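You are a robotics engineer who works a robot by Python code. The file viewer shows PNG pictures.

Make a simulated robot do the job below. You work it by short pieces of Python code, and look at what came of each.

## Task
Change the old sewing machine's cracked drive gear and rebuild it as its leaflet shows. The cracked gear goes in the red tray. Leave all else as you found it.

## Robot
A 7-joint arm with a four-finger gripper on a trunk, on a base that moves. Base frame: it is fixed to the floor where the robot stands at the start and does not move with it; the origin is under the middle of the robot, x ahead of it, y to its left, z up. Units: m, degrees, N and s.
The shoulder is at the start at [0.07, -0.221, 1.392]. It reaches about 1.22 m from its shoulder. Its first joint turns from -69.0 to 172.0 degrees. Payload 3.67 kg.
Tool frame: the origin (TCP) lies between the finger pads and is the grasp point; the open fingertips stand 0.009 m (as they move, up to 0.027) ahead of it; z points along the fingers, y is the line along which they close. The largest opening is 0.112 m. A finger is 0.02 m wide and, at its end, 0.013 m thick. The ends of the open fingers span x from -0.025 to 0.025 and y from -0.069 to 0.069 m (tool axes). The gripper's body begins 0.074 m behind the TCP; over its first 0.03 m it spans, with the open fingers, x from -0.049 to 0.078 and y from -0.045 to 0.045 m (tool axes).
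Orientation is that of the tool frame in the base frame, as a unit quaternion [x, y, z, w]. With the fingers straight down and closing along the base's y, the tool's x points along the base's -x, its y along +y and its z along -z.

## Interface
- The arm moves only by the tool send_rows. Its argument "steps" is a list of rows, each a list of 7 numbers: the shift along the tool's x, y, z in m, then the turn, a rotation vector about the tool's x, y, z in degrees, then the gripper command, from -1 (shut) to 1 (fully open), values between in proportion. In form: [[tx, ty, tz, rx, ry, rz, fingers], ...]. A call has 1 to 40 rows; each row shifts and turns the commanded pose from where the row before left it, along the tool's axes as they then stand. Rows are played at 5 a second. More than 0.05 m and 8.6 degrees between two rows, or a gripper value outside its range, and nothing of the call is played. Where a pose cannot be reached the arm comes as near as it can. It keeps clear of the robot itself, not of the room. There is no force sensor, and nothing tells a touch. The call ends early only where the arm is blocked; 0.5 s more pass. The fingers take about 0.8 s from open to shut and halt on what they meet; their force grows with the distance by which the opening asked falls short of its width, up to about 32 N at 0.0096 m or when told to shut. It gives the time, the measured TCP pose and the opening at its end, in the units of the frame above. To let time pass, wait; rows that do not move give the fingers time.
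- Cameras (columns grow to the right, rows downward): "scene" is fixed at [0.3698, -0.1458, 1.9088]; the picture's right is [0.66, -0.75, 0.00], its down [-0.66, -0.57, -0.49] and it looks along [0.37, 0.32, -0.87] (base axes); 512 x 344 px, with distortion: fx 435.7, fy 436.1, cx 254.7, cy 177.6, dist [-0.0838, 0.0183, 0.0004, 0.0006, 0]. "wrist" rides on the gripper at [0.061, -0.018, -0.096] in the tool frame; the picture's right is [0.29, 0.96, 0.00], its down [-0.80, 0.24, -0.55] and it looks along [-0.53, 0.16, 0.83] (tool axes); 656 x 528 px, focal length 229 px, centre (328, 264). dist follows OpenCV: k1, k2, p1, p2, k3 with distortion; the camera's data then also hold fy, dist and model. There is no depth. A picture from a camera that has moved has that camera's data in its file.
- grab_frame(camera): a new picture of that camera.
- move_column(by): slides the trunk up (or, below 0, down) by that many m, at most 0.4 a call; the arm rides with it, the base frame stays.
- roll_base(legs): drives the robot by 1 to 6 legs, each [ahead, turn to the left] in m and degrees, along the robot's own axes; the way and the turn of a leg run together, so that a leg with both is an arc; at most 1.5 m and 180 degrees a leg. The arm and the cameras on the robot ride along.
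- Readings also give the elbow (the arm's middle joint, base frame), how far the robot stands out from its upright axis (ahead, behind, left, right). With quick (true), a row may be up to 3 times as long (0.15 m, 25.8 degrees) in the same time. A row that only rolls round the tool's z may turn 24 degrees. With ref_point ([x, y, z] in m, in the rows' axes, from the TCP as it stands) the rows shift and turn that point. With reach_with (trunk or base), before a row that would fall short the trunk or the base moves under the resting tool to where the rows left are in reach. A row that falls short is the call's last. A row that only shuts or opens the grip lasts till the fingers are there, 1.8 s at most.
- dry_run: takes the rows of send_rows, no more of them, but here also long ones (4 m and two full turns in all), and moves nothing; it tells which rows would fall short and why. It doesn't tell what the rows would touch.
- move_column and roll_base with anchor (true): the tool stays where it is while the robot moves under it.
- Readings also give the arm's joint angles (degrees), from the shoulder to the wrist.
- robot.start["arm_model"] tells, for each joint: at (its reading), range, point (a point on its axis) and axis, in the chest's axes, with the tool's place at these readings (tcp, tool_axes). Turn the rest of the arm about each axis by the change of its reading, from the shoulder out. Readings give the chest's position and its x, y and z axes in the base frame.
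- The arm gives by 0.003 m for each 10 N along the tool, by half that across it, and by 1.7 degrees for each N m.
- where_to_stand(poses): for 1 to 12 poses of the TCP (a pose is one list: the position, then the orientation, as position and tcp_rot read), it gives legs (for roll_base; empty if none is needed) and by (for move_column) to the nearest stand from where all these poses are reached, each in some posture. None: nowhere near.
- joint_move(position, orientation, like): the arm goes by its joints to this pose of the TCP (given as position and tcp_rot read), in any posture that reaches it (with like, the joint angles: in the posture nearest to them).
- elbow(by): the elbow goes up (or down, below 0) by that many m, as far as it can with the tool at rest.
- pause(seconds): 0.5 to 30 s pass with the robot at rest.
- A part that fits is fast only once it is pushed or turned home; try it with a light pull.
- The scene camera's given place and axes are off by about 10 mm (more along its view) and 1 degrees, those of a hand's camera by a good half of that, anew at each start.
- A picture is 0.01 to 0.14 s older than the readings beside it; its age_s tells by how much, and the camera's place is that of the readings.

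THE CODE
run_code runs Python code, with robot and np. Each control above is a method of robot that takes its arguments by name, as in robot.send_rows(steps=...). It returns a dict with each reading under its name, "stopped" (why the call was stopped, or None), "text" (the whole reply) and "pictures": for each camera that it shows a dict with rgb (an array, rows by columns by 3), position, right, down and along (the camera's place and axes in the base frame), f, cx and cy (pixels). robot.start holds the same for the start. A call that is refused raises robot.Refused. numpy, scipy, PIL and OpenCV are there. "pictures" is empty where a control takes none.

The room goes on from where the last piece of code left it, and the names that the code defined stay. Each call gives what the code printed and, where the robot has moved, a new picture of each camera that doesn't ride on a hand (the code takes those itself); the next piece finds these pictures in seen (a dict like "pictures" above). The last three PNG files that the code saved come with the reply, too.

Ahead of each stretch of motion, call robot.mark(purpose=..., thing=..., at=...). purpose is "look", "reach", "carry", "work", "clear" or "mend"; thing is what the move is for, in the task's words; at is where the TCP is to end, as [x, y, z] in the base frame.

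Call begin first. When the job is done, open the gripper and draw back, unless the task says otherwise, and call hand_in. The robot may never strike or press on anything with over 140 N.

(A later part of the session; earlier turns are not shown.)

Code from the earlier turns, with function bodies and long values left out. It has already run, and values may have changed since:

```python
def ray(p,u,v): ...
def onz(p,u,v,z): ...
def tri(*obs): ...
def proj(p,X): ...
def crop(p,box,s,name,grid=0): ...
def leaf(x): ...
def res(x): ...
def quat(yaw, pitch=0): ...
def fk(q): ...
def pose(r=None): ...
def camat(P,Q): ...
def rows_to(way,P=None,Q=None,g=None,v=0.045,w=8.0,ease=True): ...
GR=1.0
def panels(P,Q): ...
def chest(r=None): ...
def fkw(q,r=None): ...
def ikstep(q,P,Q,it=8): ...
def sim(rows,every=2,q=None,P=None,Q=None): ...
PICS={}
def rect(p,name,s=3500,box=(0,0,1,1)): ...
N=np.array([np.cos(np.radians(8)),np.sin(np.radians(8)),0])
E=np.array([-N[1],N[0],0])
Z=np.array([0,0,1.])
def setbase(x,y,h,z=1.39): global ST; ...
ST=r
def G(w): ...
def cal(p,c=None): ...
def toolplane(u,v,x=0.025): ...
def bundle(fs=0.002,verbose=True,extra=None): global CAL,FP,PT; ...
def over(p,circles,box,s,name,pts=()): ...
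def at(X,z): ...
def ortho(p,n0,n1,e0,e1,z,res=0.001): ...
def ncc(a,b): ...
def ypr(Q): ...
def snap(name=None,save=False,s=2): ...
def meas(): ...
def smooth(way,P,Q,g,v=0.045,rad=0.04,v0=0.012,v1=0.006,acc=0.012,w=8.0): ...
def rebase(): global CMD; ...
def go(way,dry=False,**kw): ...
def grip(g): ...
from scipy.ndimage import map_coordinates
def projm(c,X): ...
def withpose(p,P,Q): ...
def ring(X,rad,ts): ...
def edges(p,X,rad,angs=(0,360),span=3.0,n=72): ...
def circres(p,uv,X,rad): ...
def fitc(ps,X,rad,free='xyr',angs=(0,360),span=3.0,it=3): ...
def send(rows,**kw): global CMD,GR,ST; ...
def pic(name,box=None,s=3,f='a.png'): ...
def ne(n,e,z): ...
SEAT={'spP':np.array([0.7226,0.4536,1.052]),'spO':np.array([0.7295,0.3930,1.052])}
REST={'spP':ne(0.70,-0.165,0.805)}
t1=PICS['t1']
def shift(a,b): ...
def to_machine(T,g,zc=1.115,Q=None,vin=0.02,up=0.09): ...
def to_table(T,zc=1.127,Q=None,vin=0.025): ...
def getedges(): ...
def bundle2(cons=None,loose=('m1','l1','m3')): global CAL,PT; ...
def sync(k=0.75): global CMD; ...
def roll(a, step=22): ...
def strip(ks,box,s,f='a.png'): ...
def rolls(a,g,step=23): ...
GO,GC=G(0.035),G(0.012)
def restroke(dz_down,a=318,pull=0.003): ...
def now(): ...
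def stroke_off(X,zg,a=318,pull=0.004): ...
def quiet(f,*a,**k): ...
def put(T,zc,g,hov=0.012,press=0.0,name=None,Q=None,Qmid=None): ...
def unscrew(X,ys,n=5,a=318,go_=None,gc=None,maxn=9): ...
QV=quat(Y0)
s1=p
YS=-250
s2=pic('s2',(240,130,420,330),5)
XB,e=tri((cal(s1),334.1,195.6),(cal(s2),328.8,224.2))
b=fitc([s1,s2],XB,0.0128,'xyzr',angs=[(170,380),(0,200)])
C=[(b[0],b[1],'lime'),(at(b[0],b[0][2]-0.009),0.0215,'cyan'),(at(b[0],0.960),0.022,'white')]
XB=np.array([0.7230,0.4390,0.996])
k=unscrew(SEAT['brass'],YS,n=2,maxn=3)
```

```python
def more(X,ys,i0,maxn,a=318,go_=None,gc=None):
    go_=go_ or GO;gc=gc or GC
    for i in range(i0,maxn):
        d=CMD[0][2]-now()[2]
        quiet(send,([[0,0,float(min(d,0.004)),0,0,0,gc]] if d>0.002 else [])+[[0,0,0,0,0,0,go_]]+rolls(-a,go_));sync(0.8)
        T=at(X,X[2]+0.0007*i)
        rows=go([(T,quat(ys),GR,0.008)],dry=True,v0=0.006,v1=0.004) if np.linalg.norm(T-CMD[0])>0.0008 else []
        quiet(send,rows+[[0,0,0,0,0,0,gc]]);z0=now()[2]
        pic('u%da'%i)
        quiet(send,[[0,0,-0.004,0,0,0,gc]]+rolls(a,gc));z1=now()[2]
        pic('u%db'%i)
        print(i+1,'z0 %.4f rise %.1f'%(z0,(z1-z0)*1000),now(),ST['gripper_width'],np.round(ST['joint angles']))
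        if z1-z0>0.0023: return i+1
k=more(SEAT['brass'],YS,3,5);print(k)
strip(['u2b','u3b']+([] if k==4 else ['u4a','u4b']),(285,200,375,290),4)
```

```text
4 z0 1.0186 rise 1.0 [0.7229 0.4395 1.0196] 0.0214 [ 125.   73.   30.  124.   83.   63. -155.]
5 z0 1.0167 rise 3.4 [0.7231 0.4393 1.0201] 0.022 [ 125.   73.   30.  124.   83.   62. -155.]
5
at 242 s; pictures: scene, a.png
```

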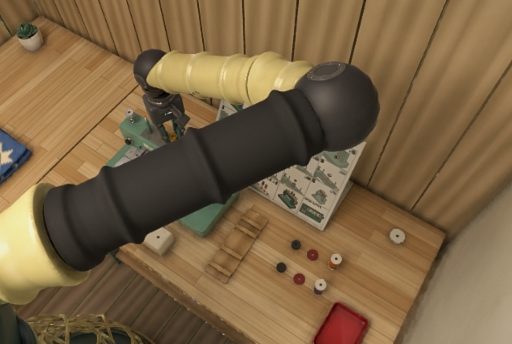

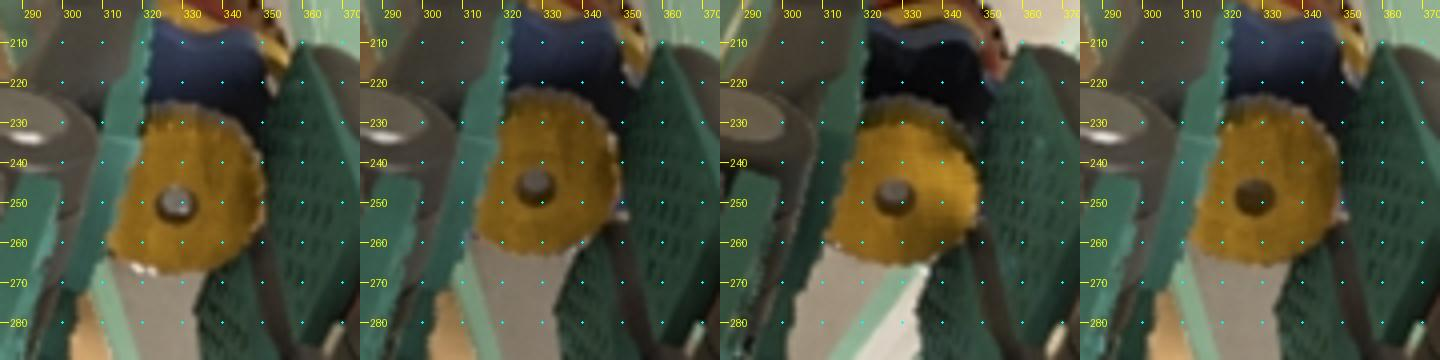

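```python
REST['brass']=ne(0.615,-0.11,0.787)
robot.mark(purpose="carry",thing="brass nut",at=REST['brass'].tolist())
sync()
def carry_out(X,T,zl,zc,Qmid=None,Q=None,hov=0.012,vl=0.012):
    Q=Q or QV
    go([(at(X,zl),CMD[1],GR,vl,0.001),(at(X,zc),CMD[1],GR,0.03,0.02),(np.array([0.735,0.20,zc]),Qmid or Q,GR,None,0.08),(T+(hov+0.08)*Z,Q,GR,None,0.05),(T+hov*Z,Q,GR,0.025)],v0=0.004,v1=0.008);sync()
carry_out(SEAT['brass'],REST['brass'],1.04,1.075,quat(-5))
pic('b1')
send(go([(REST['brass'],QV,GR,0.006)],dry=True,v0=0.006,v1=0.003));pic('b2');grip(G(0.038))
p=pic('brass_rest');strip(['b1','b2','brass_rest'],(260,170,400,330),3)
```

```text
t 247.7 cmd [ 0.6243 -0.0233  0.799 ] cam [-2.5  0.1  1.5] read [-2.3  0.5  0.7] ypr [-83.48  -0.1   -0.18] w 0.022 q [100, 131, 38, 116, 60, 56, -52] elb [ 0.32 -0.27  1.31]
t 248.5 cmd [ 0.6243 -0.0233  0.787 ] cam [1.3 1.2 1.7] read [0.5 0.  2.5] ypr [-83.55  -0.18  -0.08] w 0.022 q [101, 130, 37, 115, 60, 55, -52] elb [ 0.33 -0.26  1.3 ]
t 249.2 cmd [ 0.6243 -0.0233  0.787 ] cam [ 0.5 -0.4 -0.5] read [0.6 0.6 1.6] ypr [-83.48  -0.09   0.06] w 0.0379 q [101, 130, 37, 115, 60, 54, -52] elb [ 0.33 -0.26  1.3 ]
at 249 s; pictures: scene, a.png
```

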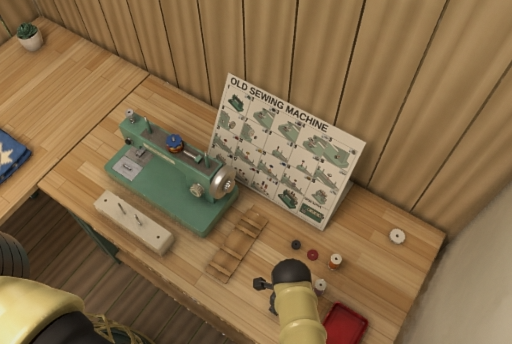

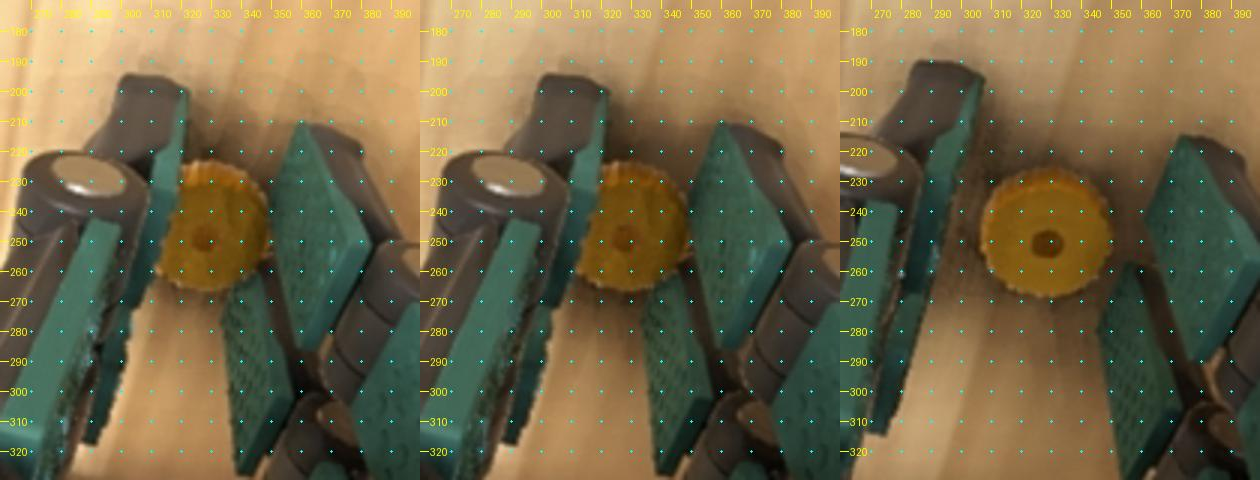

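```python
REST['brass']=np.array([0.6245,-0.023,0.787])
SEAT['blue']=at(XB,1.005)
robot.mark(purpose="reach",thing="blue cam",at=SEAT['blue'].tolist())
go(to_machine(SEAT['blue']+0.018*Z,G(0.058),zc=1.075));sync()
p=pic('k1',(270,170,390,300),8)
for z in (0.98,0.983,0.986): print(onz(cal(p),328.5,238,z))
```

```text
t 253.3 cmd [0.723 0.439 1.023] cam [-0.3  0.3 -0.9] read [ 0.6 -0.3 -0.4] ypr [-83.64  -0.07   0.3 ] w 0.0576 q [100, 79, 60, 124, 80, 72, -4] elb [ 0.7  -0.01  1.4 ]
[0.7255 0.4343 0.98  ]
[0.7249 0.4357 0.983 ]
[0.7242 0.4371 0.986 ]
at 253 s; pictures: scene, a.png
```

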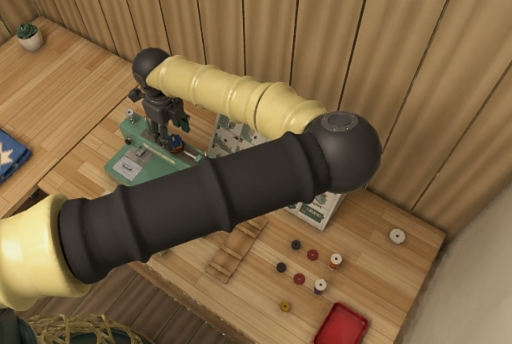

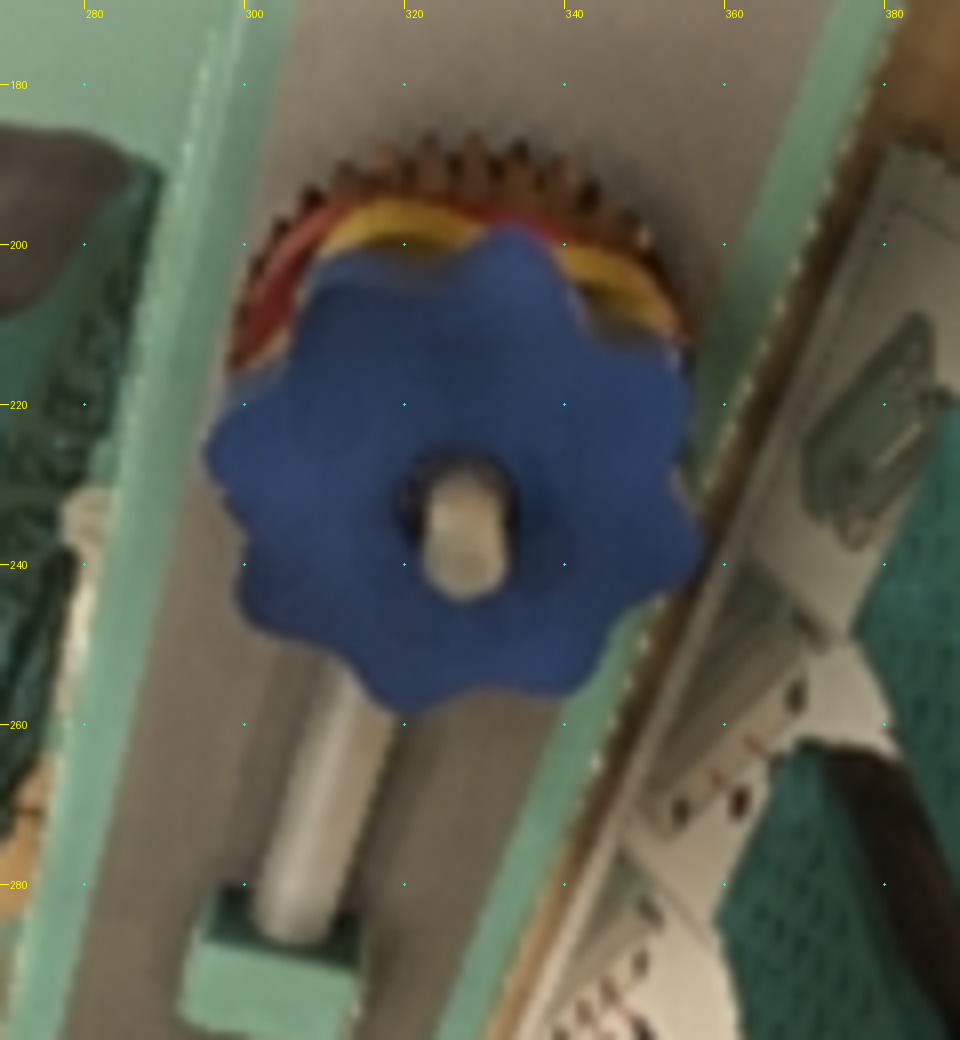

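```python
k1=p
def onaxis(p,u,v,X=None):
    X=XB if X is None else X
    o,d=ray(cal(p),u,v);t=((X[:2]-o[:2])@d[:2])/(d[:2]@d[:2]);return o+t*d
print('hole',onaxis(k1,326.5,232.3),'shaft top',onaxis(k1,327.7,239.5))
def onrad(p,u,v,rad):
    o,d=ray(cal(p),u,v);a=d[:2]@d[:2];b=2*(o[:2]-XB[:2])@d[:2];c=np.sum((o[:2]-XB[:2])**2)-rad*rad;D=np.sqrt(b*b-4*a*c);return [(o+d*(-b+s*D)/2/a)[2].round(4) for s in (-1,1)]
for n,(u,v) in dict(blue_bot=(334,197.5),blue_far=(321,258.5),blue_far2=(340,256),yel_bot=(319,194.3),yel_top=(320,198),yel2_bot=(349,203),gear_bot=(329,186),gear_top=(329,190)).items(): print(n,onrad(k1,u,v,0.022))
im=k1['rgb'].astype('f');im=(255*(im/255)**0.6).astype('uint8');crop(dict(rgb=im),(295,180,365,250),14,'a.png',grid=5)
```

```text
hole [0.7222 0.4386 0.982 ] shaft top [0.7228 0.4389 0.9925]
blue_bot [np.float64(0.9757), np.float64(0.8428)]
blue_far [np.float64(1.0496), np.float64(0.9811)]
blue_far2 [np.float64(1.0477), np.float64(0.9799)]
yel_bot [np.float64(0.9673), np.float64(0.8304)]
yel_top [np.float64(0.976), np.float64(0.8434)]
yel2_bot [np.float64(0.9721), np.float64(0.9057)]
gear_bot [np.float64(0.9495), np.float64(0.7842)]
gear_top [np.float64(0.9599), np.float64(0.8044)]
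at 253 s; pictures: a.png
```

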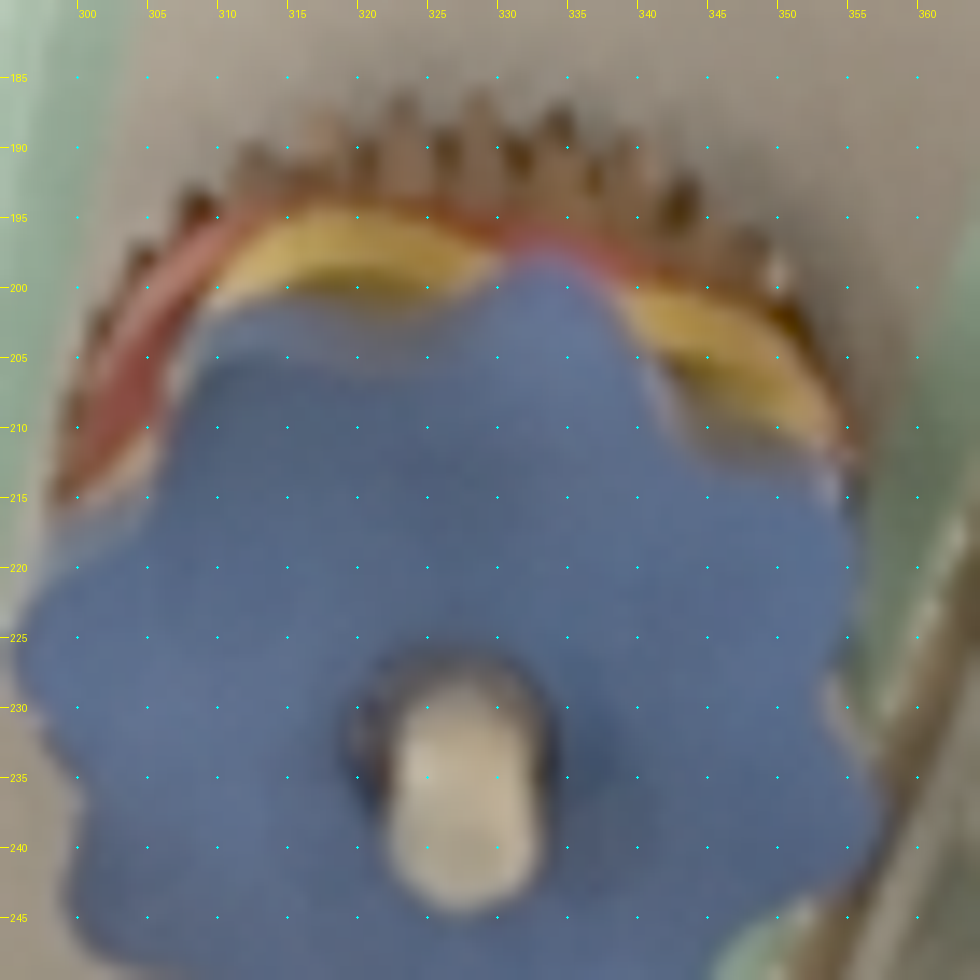

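```python
XB=np.array([0.7227,0.4389,0.996])
SEAT['blue']=at(XB,1.004)
send(go([(SEAT['blue'],QV,G(0.054),0.008)],dry=True,v0=0.006,v1=0.003));pic('k2')
grip(G(0.032));pic('k3')
REST['blue']=ne(0.615,-0.045,0.788)
robot.mark(purpose="carry",thing="blue cam",at=REST['blue'].tolist())
go([(at(XB,1.03),QV,GR,0.008)],v0=0.003,v1=0.008);pic('k4')
strip(['k2','k3','k4'],(270,170,390,300),4)
```

```text
t 254.1 cmd [0.7227 0.4389 1.004 ] cam [0.2 2.3 0.6] read [0.8 0.6 0.6] ypr [-83.79   0.01   0.28] w 0.0537 q [99, 79, 59, 123, 78, 70, -4] elb [ 0.7  -0.01  1.4 ]
t 255.0 cmd [0.7227 0.4389 1.004 ] cam [-0.3  1.3 -0.2] read [0.4 0.7 0.9] ypr [-83.72   0.05   0.07] w 0.0388 q [99, 78, 59, 123, 79, 70, -4] elb [ 0.7  -0.01  1.4 ]
t 256.3 cmd [0.7227 0.4389 1.03  ] cam [ 1.8  0.8 -0.5] read [ 1.8  0.8 -0.4] ypr [-83.7    0.09   0.15] w 0.0388 q [101, 80, 60, 124, 80, 73, -5] elb [ 0.7  -0.02  1.4 ]
at 256 s; pictures: scene, a.png
```

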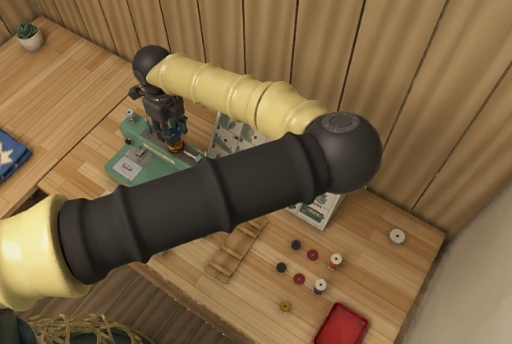

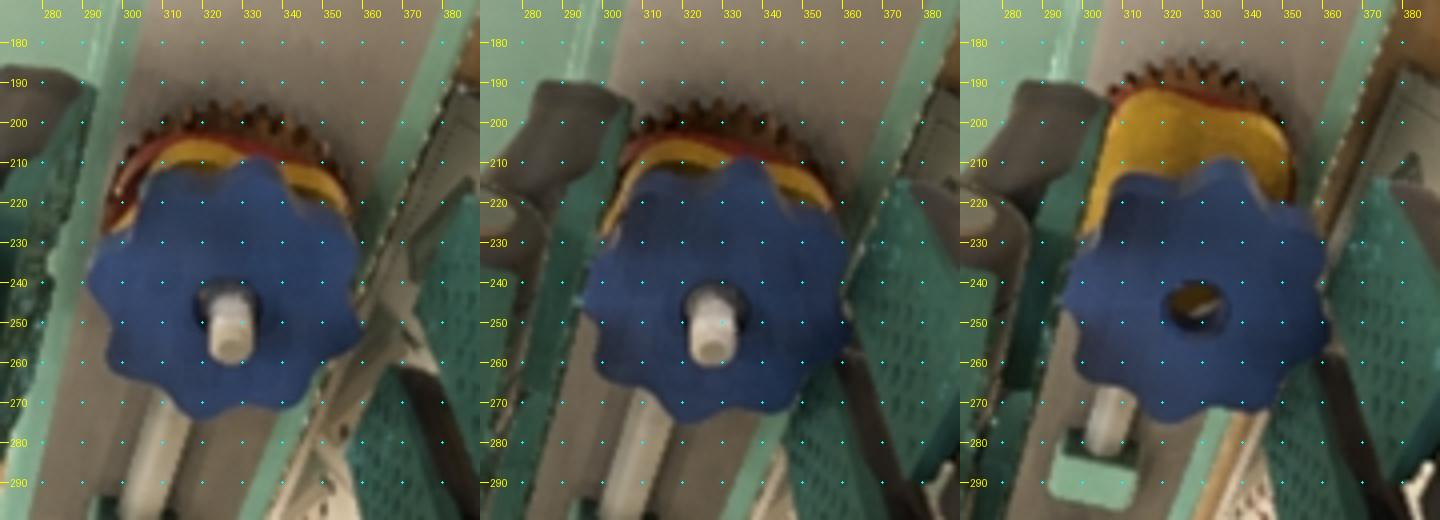

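```python
def set_down(name,g,zl=None,zc=1.07):
    T=REST[name]
    go([(at(CMD[0],zc),QV,GR,0.03,0.02),(np.array([0.735,0.20,zc]),QV,GR,None,0.08),(T+0.092*Z,QV,GR,None,0.05),(T+0.012*Z,QV,GR,0.025)],v1=0.008);sync()
    pic(name+'_h')
    send(go([(T,QV,GR,0.006)],dry=True,v0=0.006,v1=0.003));grip(g)
    REST[name]=at((now()+T)/2,T[2])
    return pic(name+'_rest')
set_down('blue',G(0.056))
SEAT['yel']=at(XB,0.997)
robot.mark(purpose="reach",thing="yellow cam",at=SEAT['yel'].tolist())
go(to_machine(SEAT['yel']+0.016*Z,G(0.056),zc=1.07));sync()
p=pic('y1',(270,170,390,300),7);strip(['blue_h','blue_rest'],(270,170,390,330),3,'b.png')
```

```text
t 260.2 cmd [0.6153 0.041  0.8   ] cam [ 0.8 -0.1  0.5] read [0.4 0.1 0.7] ypr [-83.66   0.04   0.16] w 0.0388 q [100, 125, 35, 121, 56, 55, -41] elb [ 0.37 -0.26  1.31]
t 261.3 cmd [0.6153 0.041  0.788 ] cam [-0.7  1.1  1.2] read [ 0.1 -0.3  1.3] ypr [-83.74   0.14   0.11] w 0.0388 q [101, 124, 33, 120, 55, 54, -40] elb [ 0.38 -0.25  1.31]
t 261.8 cmd [0.6153 0.041  0.788 ] cam [-0.3 -0.3  1.1] read [ 0.4 -0.6  1.8] ypr [-83.23   0.09   0.1 ] w 0.056 q [101, 124, 33, 120, 55, 54, -40] elb [ 0.38 -0.26  1.31]
t 266.1 cmd [0.7227 0.4389 1.013 ] cam [ 0.8  1.1 -1.2] read [ 0.1  0.4 -0.3] ypr [-83.21  -0.23  -0.  ] w 0.056 q [99, 79, 60, 124, 79, 71, -5] elb [ 0.7  -0.01  1.4 ]
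at 266 s; pictures: scene, a.png, b.png
```

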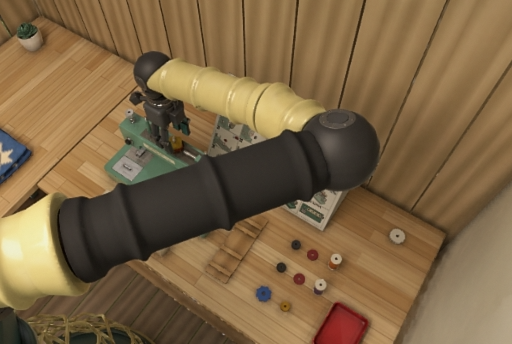

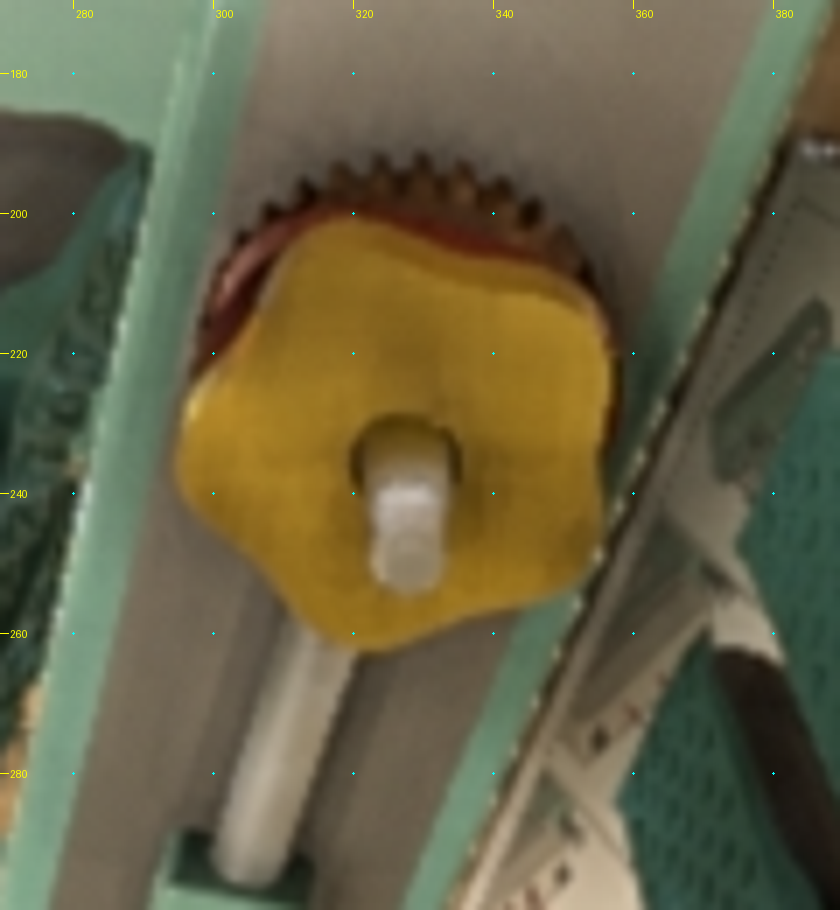

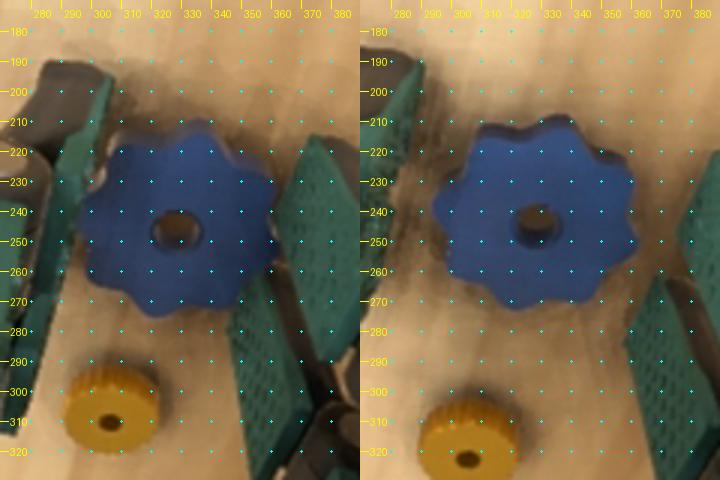

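```python
y1=p;print(onaxis(y1,327.5,235.5),onaxis(y1,327.5,250))
D=np.array([onz(cal(y1),u,v,0.975)[:2]-XB[:2] for u,v in [(294.5,236),(318,204.5),(355,214.5),(353.5,252),(320.5,262.5)]]);an=np.degrees(np.arctan2(D[:,1],D[:,0]));print(np.linalg.norm(D,axis=1),an,(an-186.5+36)%72-36)
send(go([(SEAT['yel'],QV,G(0.054),0.008)],dry=True,v0=0.006,v1=0.003));pic('k2')
grip(G(0.032));pic('yel_g')
REST['yel']=ne(0.78,0.012,0.788)
robot.mark(purpose="carry",thing="yellow cam",at=REST['yel'].tolist())
go([(at(XB,1.03),QV,GR,0.008)],v0=0.003,v1=0.008);pic('yel_up')
strip(['k2','yel_g','yel_up'],(270,170,390,300),4)
```

```text
[0.7228 0.4389 0.976 ] [0.7226 0.4389 0.995 ]
[0.0219 0.0214 0.0224 0.0225 0.0225] [-154.4565  129.1075   62.5838  -12.7259  -79.2278] [19.0435 14.6075 20.0838 16.7741 22.2722]
t 267.2 cmd [0.7227 0.4389 0.997 ] cam [-0.6  0.1  0. ] read [ 0.  -0.6  0.2] ypr [-83.7   -0.15  -0.08] w 0.0544 q [98, 78, 59, 123, 78, 70, -4] elb [ 0.7  -0.01  1.39]
t 268.0 cmd [0.7227 0.4389 0.997 ] cam [ 0.4 -1.3 -0.6] read [-0.4 -0.3 -0.1] ypr [-83.82  -0.2   -0.18] w 0.0387 q [98, 78, 59, 123, 78, 70, -4] elb [ 0.7  -0.01  1.39]
t 269.4 cmd [0.7227 0.4389 1.03  ] cam [-0.8  0.   0.7] read [1.4 0.5 1.6] ypr [-83.81  -0.06  -0.07] w 0.0387 q [101, 80, 60, 124, 80, 73, -5] elb [ 0.7  -0.02  1.4 ]
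at 269 s; pictures: scene, a.png
```

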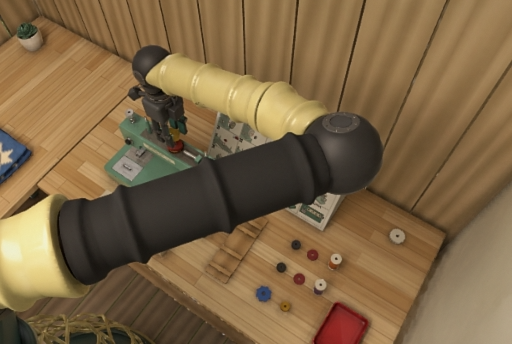

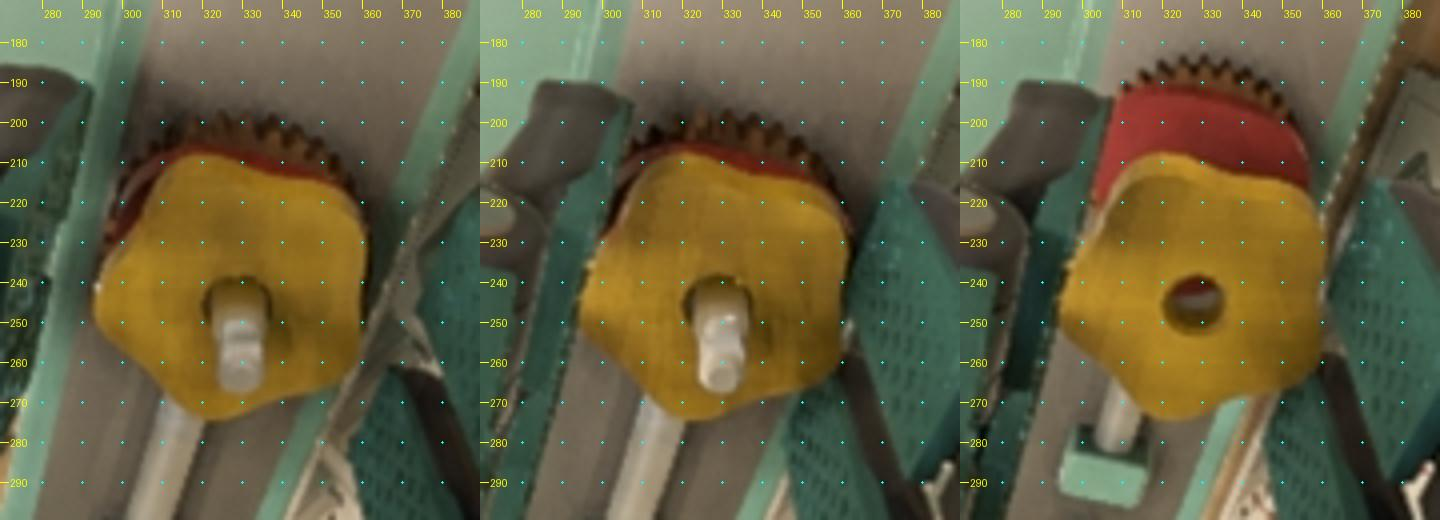

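```python
set_down('yel',G(0.056))
SEAT['red']=at(XB,0.990)
robot.mark(purpose="reach",thing="red cam",at=SEAT['red'].tolist())
go(to_machine(SEAT['red']+0.016*Z,G(0.056),zc=1.07));sync()
p=pic('r1',(270,170,390,300),6);strip(['yel_h','yel_rest'],(270,130,390,330),3,'b.png')
def outline(p,X,z,fn):
    c=cal(p);ts=np.radians(np.arange(0,360,15));rs=np.arange(0.008,0.03,0.0002);out=[]
    for t in ts:
        uv=projm(c,np.array([X[0],X[1],z])+rs[:,None]*np.array([np.cos(t),np.sin(t),0]))
        I=np.stack([map_coordinates(p['rgb'][...,k].astype('f'),[uv[:,1],uv[:,0]],order=1) for k in range(3)],-1)
        m=fn(I);k=np.where(m)[0];out.append(rs[k.max()]*1000 if len(k) else 0)
    return dict(zip(np.degrees(ts).round().astype(int).tolist(),np.round(out,1).tolist()))
print(outline(p,XB,0.968,lambda I:(I[:,0]>2.2*I[:,1])))
```

```text
t 273.7 cmd [0.7707 0.1204 0.8   ] cam [-0.6 -0.4 -0.3] read [ 0.6 -0.8 -0.7] ypr [-83.75  -0.16  -0.02] w 0.0387 q [98, 101, 37, 109, 69, 49, -33] elb [ 0.57 -0.17  1.35]
t 275.2 cmd [0.7707 0.1204 0.788 ] cam [ 1.2 -1.  -0.4] read [ 1.3  0.3 -0.2] ypr [-83.22  -0.07  -0.17] w 0.0387 q [98, 99, 35, 107, 71, 46, -34] elb [ 0.58 -0.16  1.36]
t 276.4 cmd [0.7707 0.1204 0.788 ] cam [-0.2 -0.3  0. ] read [-0.4 -0.3  2. ] ypr [-83.22  -0.04  -0.03] w 0.0562 q [98, 99, 35, 107, 70, 47, -34] elb [ 0.58 -0.16  1.36]
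t 280.9 cmd [0.7227 0.4389 1.006 ] cam [-0.9 -0.5  2.2] read [-1.3  0.2  1.3] ypr [-83.24  -0.07  -0.1 ] w 0.0562 q [100, 79, 58, 124, 79, 70, -4] elb [ 0.7  -0.01  1.4 ]
{0: 18.4, 15: 20.4, 30: 22.0, 45: 21.8, 60: 22.2, 75: 21.6, 90: 21.2, 105: 21.0, 120: 22.2, 135: 23.8, 150: 21.2, 165: 20.0, 180: 19.6, 195: 19.0, 210: 18.0, 225: 16.6, 240: 17.2, 255: 18.8, 270: 20.0, 285: 20.2, 300: 0.0, 315: 18.6, 330: 17.8, 345: 17.8}
at 281 s; pictures: scene, a.png, b.png
```

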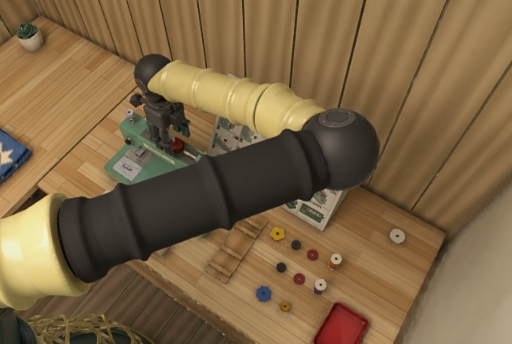

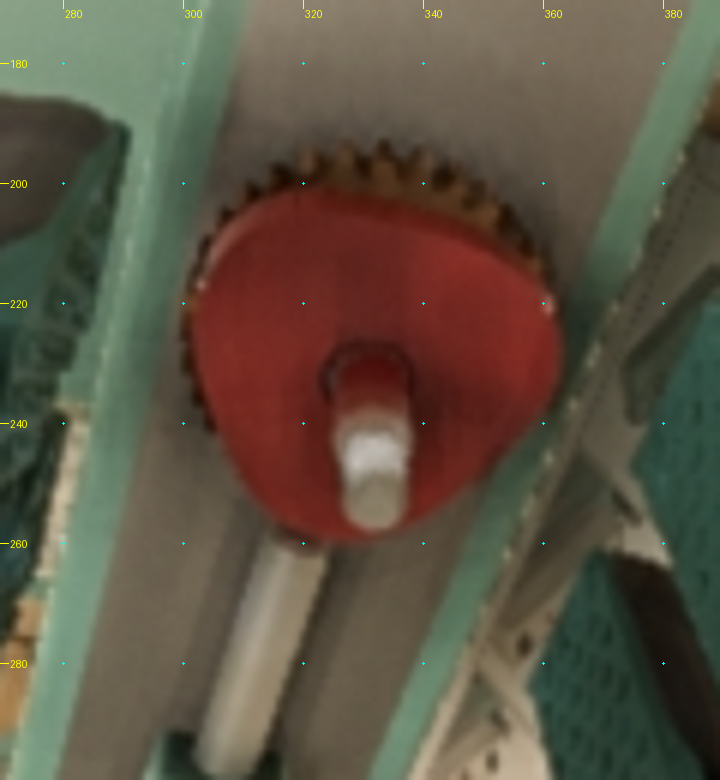

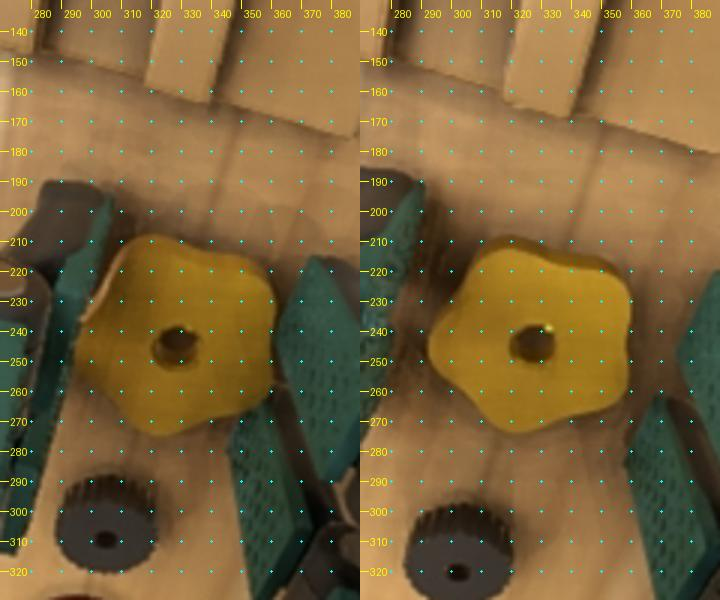

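```python
r1=p;H=onaxis(r1,330.6,232.7);print(H)
H=onz(cal(r1),330.6,232.7,0.968)
o=outline(r1,H,0.968,lambda I:(I[:,0]>2.0*I[:,1]));print(H,o)
a=np.radians(list(o));rr=np.array(list(o.values()));m=(rr>10)&~((a>np.radians(35))&(a<np.radians(165)))
A=np.stack([a*0+1,np.cos(3*a),np.sin(3*a)],1);co=np.linalg.lstsq(A[m],rr[m],rcond=None)[0];print(co,np.degrees(np.arctan2(co[2],co[1]))/3)
```

```text
[0.7234 0.4393 0.967 ]
[0.7232 0.4397 0.968 ] {0: 18.4, 15: 20.4, 30: 21.4, 45: 21.0, 60: 21.4, 75: 22.6, 90: 20.6, 105: 20.6, 120: 21.6, 135: 24.4, 150: 21.8, 165: 20.6, 180: 20.2, 195: 19.8, 210: 19.2, 225: 17.8, 240: 18.4, 255: 20.0, 270: 21.8, 285: 21.4, 300: 0.0, 315: 19.0, 330: 17.8, 345: 18.0}
[19.6736 -0.9038  1.4644] 40.5600916336659
at 281 s; pictures: none, as the robot has not moved
```

```python
QR=quat(-51);dR=0.0013*np.array([np.cos(np.radians(39)),np.sin(np.radians(39)),0])
SEAT['red']=at(XB,0.990)+dR+np.array([0.0003,0.0002,0])
go([(SEAT['red']+0.008*Z,QR,G(0.054),0.008),(SEAT['red'],QR,G(0.054),0.006)],v0=0.006,v1=0.003);pic('k2')
grip(G(0.031));pic('red_g')
REST['red']=ne(0.695,0.012,0.788)
robot.mark(purpose="carry",thing="red cam",at=REST['red'].tolist())
go([(at(SEAT['red'],1.03),QR,GR,0.008)],v0=0.003,v1=0.008);pic('red_up')
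strip(['k2','red_g','red_up'],(270,170,390,300),4)
```

```text
t 282.5 cmd [0.724  0.4399 0.99  ] cam [ 0.3 -0.1 -1.4] read [-0.   0.9 -1.2] ypr [-51.22  -0.26   0.15] w 0.0538 q [100, 78, 56, 123, 78, 68, -36] elb [ 0.71 -0.    1.4 ]
t 283.1 cmd [0.724  0.4399 0.99  ] cam [-0.9  0.4 -0.7] read [-1.2 -0.3  1. ] ypr [-51.12  -0.24   0.04] w 0.0393 q [100, 78, 56, 123, 78, 69, -36] elb [ 0.71 -0.    1.4 ]
t 284.7 cmd [0.724  0.4399 1.03  ] cam [ 0.1 -1.2  0.3] read [-0.2  0.5  1. ] ypr [-51.13  -0.28   0.21] w 0.0393 q [104, 79, 57, 124, 81, 73, -37] elb [ 0.7  -0.02  1.4 ]
at 285 s; pictures: scene, a.png
```

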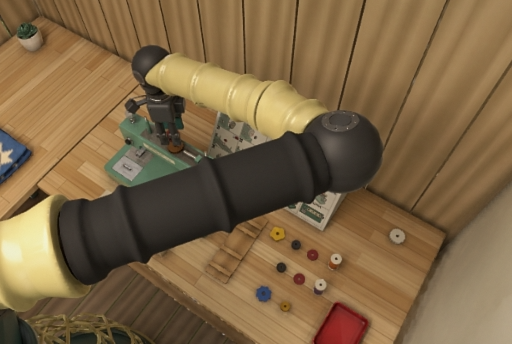

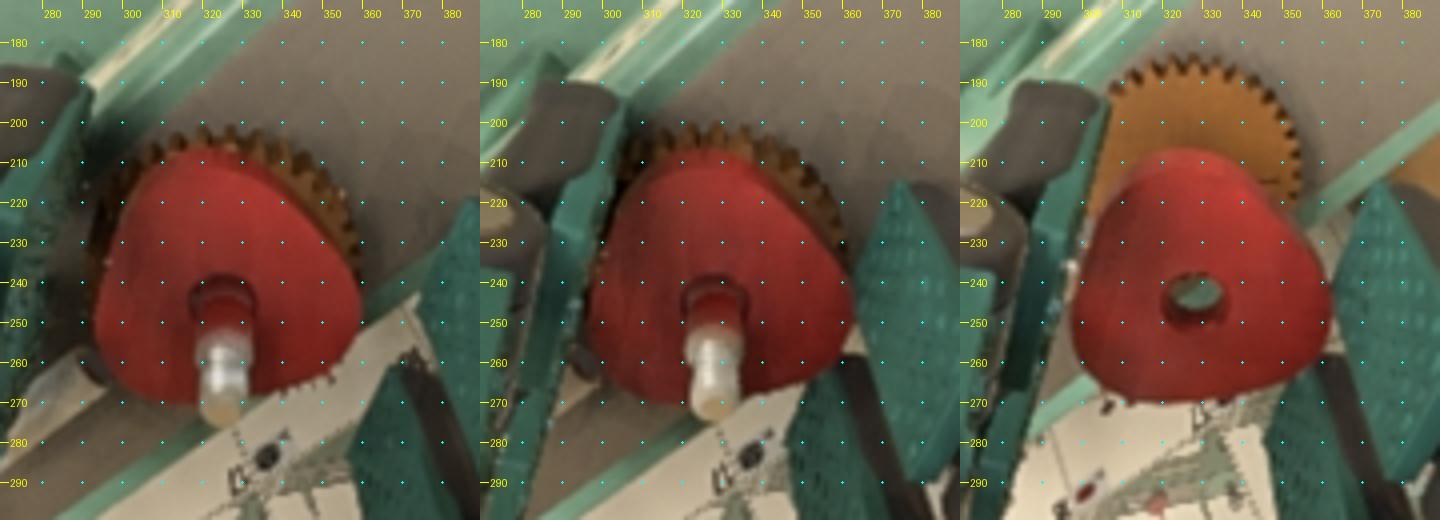

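```python
SEAT['red']=at(XB,0.990)
T=REST['red']
go([(at(CMD[0],1.07),QR,GR,0.03,0.02),(np.array([0.735,0.20,1.07]),QV,GR,None,0.08),(T+0.092*Z,QV,GR,None,0.05),(T+0.012*Z,QV,GR,0.025)],v1=0.008);sync()
pic('red_h');send(go([(T,QV,GR,0.006)],dry=True,v0=0.006,v1=0.003));grip(G(0.054));REST['red']=at((now()+T)/2,T[2]);pic('red_rest')
SEAT['gear']=at(XB,0.979)
robot.mark(purpose="reach",thing="cracked gear",at=SEAT['gear'].tolist())
go(to_machine(SEAT['gear']+0.022*Z,G(0.057),zc=1.07));sync()
p=pic('gg1',(270,160,390,310),7);strip(['red_h','red_rest'],(240,130,420,350),3,'b.png')
```

```text
t 288.3 cmd [0.6866 0.1086 0.8   ] cam [-0.4 -0.5 -1.2] read [-1.2  1.8  0.2] ypr [-83.62  -0.08  -0.14] w 0.0393 q [102, 110, 32, 116, 61, 52, -32] elb [ 0.5  -0.21  1.33]
t 289.1 cmd [0.6866 0.1086 0.788 ] cam [-0.2  0.1  1.3] read [0.1 0.3 2.4] ypr [-83.66  -0.08  -0.09] w 0.0393 q [104, 110, 30, 115, 60, 52, -32] elb [ 0.5  -0.21  1.32]
t 289.6 cmd [0.6866 0.1086 0.788 ] cam [-1.4 -1.4 -0.6] read [ 0.3 -0.3 -0.3] ypr [-83.68   0.2    0.28] w 0.0539 q [104, 110, 29, 115, 60, 51, -31] elb [ 0.5  -0.21  1.32]
t 293.6 cmd [0.7227 0.4389 1.001 ] cam [ 0.5 -1.6  0.3] read [-1.  -1.2  0.9] ypr [-83.65   0.16   0.23] w 0.0563 q [100, 79, 57, 123, 78, 70, -4] elb [ 0.7  -0.01  1.4 ]
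at 294 s; pictures: scene, a.png, b.png
```

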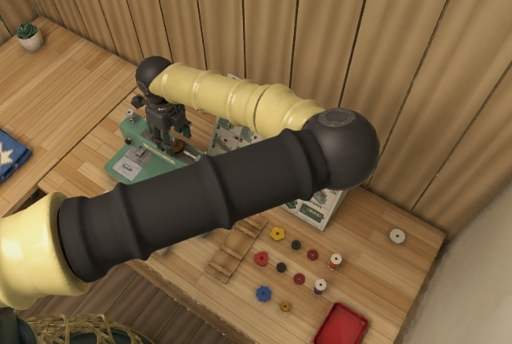

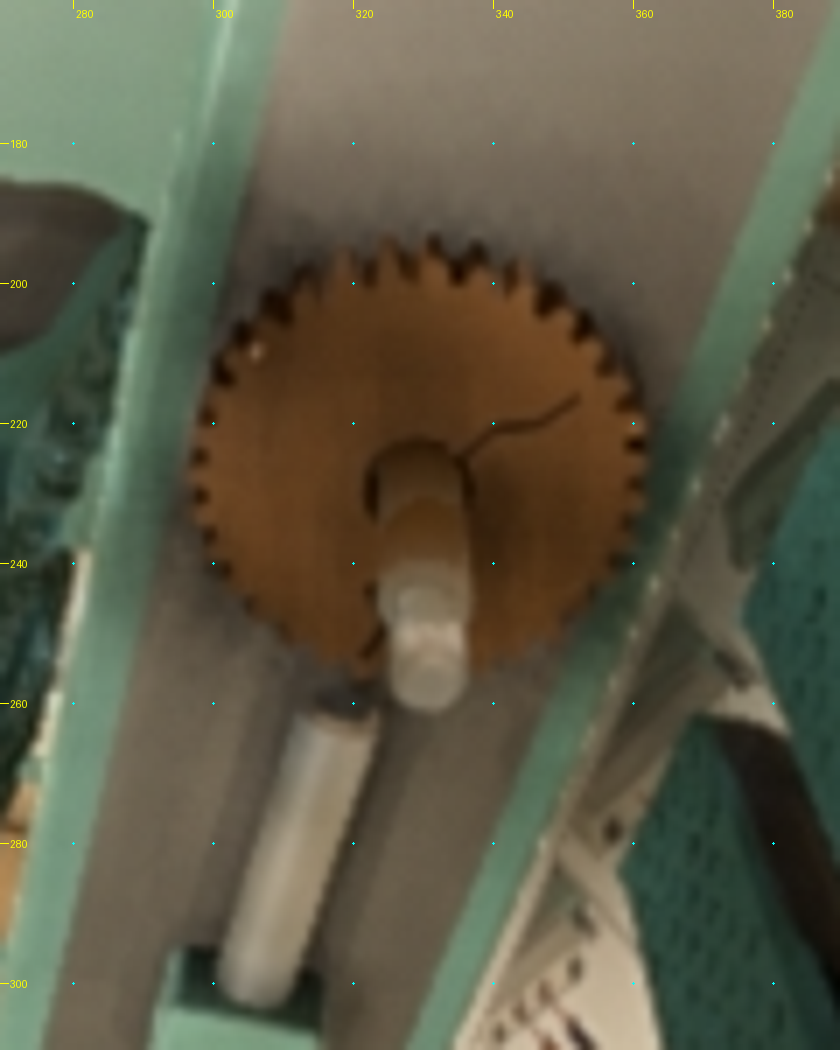

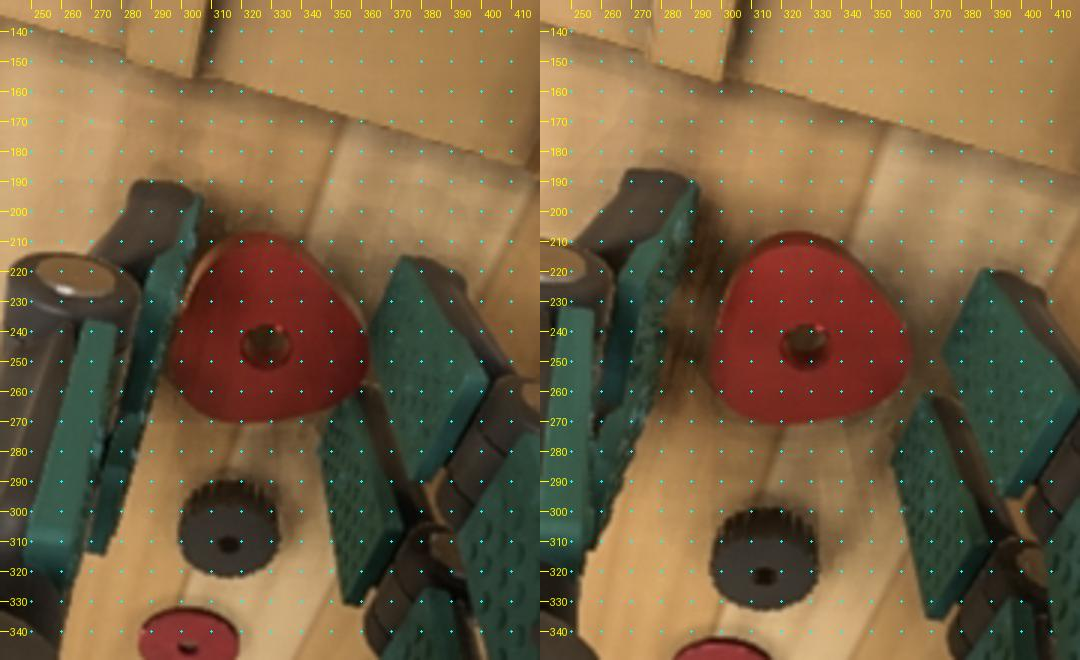

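```python
print(onaxis(p,329.4,228.8),onaxis(p,330.7,256))
send(go([(SEAT['gear'],QV,G(0.055),0.008)],dry=True,v0=0.006,v1=0.003));pic('k2')
grip(G(0.032));pic('gear_g');GG=now()
for z in (0.78,0.79):
  print(z,[(round(X@N,3),round(X@E,3)) for X in [onz(cal(t1),u,v,z) for u,v in [(121,256),(303,296),(137,340),(282,363)]]],[(round(X@N,3),round(X@E,3)) for X in [onz(cal(PICS['t5']),u,v,z) for u,v in [(178,283),(180,362)]]])
TRAY=ne(0.628,-0.255,0.80)
robot.mark(purpose="carry",thing="cracked gear",at=TRAY.tolist())
go([(at(XB,0.992),QV,GR,0.006)],v0=0.003,v1=0.006);pic('gear_up1')
strip(['k2','gear_g','gear_up1'],(270,170,390,310),4)
```

```text
[0.7231 0.4391 0.9572] [0.7232 0.4391 0.9929]
t 294.7 cmd [0.7227 0.4389 0.979 ] cam [-0.5  0.1 -0.2] read [ 0.3  0.4 -0.5] ypr [-83.01   0.14   0.18] w 0.0547 q [98, 77, 56, 122, 77, 67, -4] elb [ 0.71 -0.    1.39]
t 295.3 cmd [0.7227 0.4389 0.979 ] cam [-0.6  0.5 -0.4] read [ 0.2  0.8 -0.8] ypr [-83.01   0.18   0.16] w 0.0408 q [98, 77, 56, 122, 77, 67, -4] elb [ 0.71 -0.    1.39]
0.78 [(np.float64(0.567), np.float64(-0.218)), (np.float64(0.695), np.float64(-0.22)), (np.float64(0.563), np.float64(-0.311)), (np.float64(0.694), np.float64(-0.311))] [(np.float64(0.693), np.float64(-0.216)), (np.float64(0.688), np.float64(-0.307))]
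0.79 [(np.float64(0.576), np.float64(-0.209)), (np.float64(0.694), np.float64(-0.211)), (np.float64(0.572), np.float64(-0.295)), (np.float64(0.693), np.float64(-0.295))] [(np.float64(0.698), np.float64(-0.206)), (np.float64(0.694), np.float64(-0.289))]
t 296.2 cmd [0.7227 0.4389 0.992 ] cam [ 1.  -0.7 -1.2] read [ 0.5 -0.2 -0.8] ypr [-83.17   0.2    0.14] w 0.0408 q [100, 78, 56, 123, 78, 68, -4] elb [ 0.71 -0.01  1.4 ]
at 296 s; pictures: scene, a.png
```

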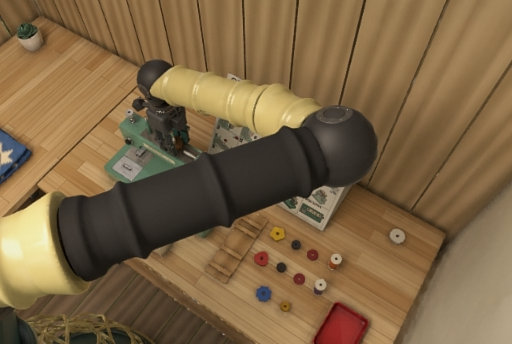

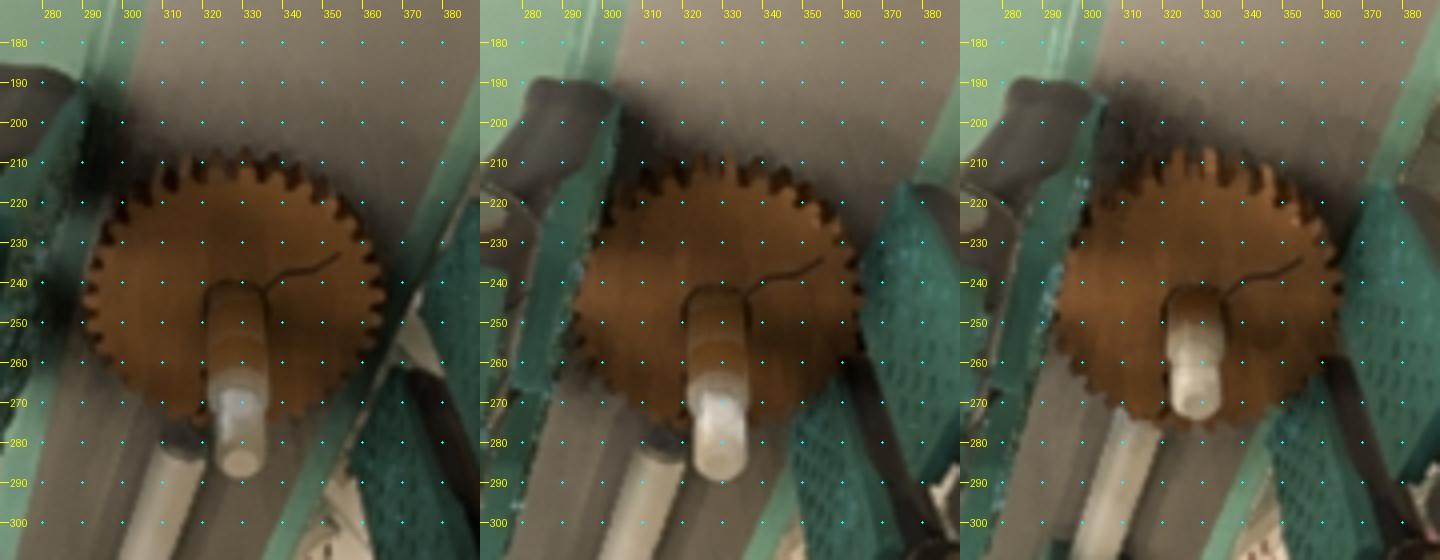

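```python
TRAY=ne(0.63,-0.262,0.7925)
robot.mark(purpose="carry",thing="cracked gear",at=TRAY.tolist())
way=[(at(XB,1.035),QV,GR,0.012,0.001),(at(XB,1.075),QV,GR,0.03,0.02),(np.array([0.735,0.20,1.07]),QV,GR,None,0.08),(TRAY+0.12*Z,QV,GR,None,0.06),(TRAY+0.028*Z,QV,GR,0.025)]
rows=go(way,dry=True,v0=0.006,v1=0.008);q=sim(rows,4);print(len(rows),robot.dry_run(steps=rows)['text'])
NG=np.array([0.988,-0.145,0.788])
w2=[(TRAY+0.10*Z,QV,GR),(NG+0.09*Z,QV,GR),(NG,QV,GR)]
sim(smooth(w2,way[-1][0],QV,GR),3,q,way[-1][0],QV)
print(robot.dry_run(steps=rows_to([(np.array([0.735,0.20,1.07]),QV,GR),(TRAY,QV,GR),(NG+0.09*Z,QV,GR),(NG,QV,GR)],P=CMD[0],Q=CMD[1],v=0.3))['text'])
```

```text
1 [0.723 0.439 1.001] [100.  78.  57. 123.  78.  69.  -5.] elb [ 0.7  -0.01  1.4 ] 0.0
5 [0.723 0.438 1.055] [104.  80.  59. 125.  82.  75.  -6.] elb [ 0.7  -0.03  1.41] 0.0
9 [0.731 0.295 1.071] [108. 101.  61. 129.  80.  83. -21.] elb [ 0.58 -0.16  1.36] 0.0
13 [0.723 0.127 1.037] [104. 121.  64. 128.  76.  84. -42.] elb [ 0.42 -0.24  1.32] 0.0
17 [ 0.692 -0.03   0.97 ] [100. 135.  62. 121.  73.  76. -61.] elb [ 0.29 -0.27  1.32] 0.0
21 [ 0.666 -0.163  0.899] [100. 142.  58. 109.  73.  68. -78.] elb [ 0.24 -0.27  1.31] 0.0
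25 [ 0.664 -0.172  0.817] [105. 140.  49. 102.  70.  63. -80.] elb [ 0.25 -0.26  1.27] 0.0
25 every row is in reach
1 [ 0.66  -0.172  0.838] [104. 141.  51. 104.  71.  64. -79.] elb [ 0.24 -0.27  1.28] 0.0
4 [ 0.733 -0.166  0.889] [104. 135.  56. 101.  75.  69. -79.] elb [ 0.3  -0.27  1.29] 0.0
7 [ 0.865 -0.155  0.883] [112. 121.  51.  85.  80.  69. -81.] elb [ 0.42 -0.24  1.28] 0.0
10 [ 0.985 -0.145  0.856] [128. 106.  29.  63.  92.  64. -89.] elb [ 0.55 -0.17  1.29] 0.0
13 [ 0.988 -0.145  0.788] [146. 106.   6.  56.  95.  59. -92.] elb [ 0.57 -0.14  1.26] 0.0
every row is in reach
at 296 s; pictures: scene
```

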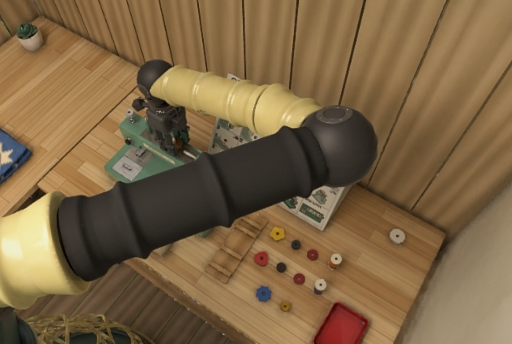

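```python
go(way,v0=0.006,v1=0.008);sync()
p=pic('tr1',(0,0,656,400),2)
```

```text
t 302.4 cmd [ 0.6603 -0.1718  0.8205] cam [ 1.2 -1.1  2.2] read [ 0.9 -1.   1.8] ypr [-83.23  -0.26   0.07] w 0.0408 q [92, 133, 48, 104, 76, 51, -74] elb [ 0.3  -0.27  1.35]
at 302 s; pictures: scene, a.png
```

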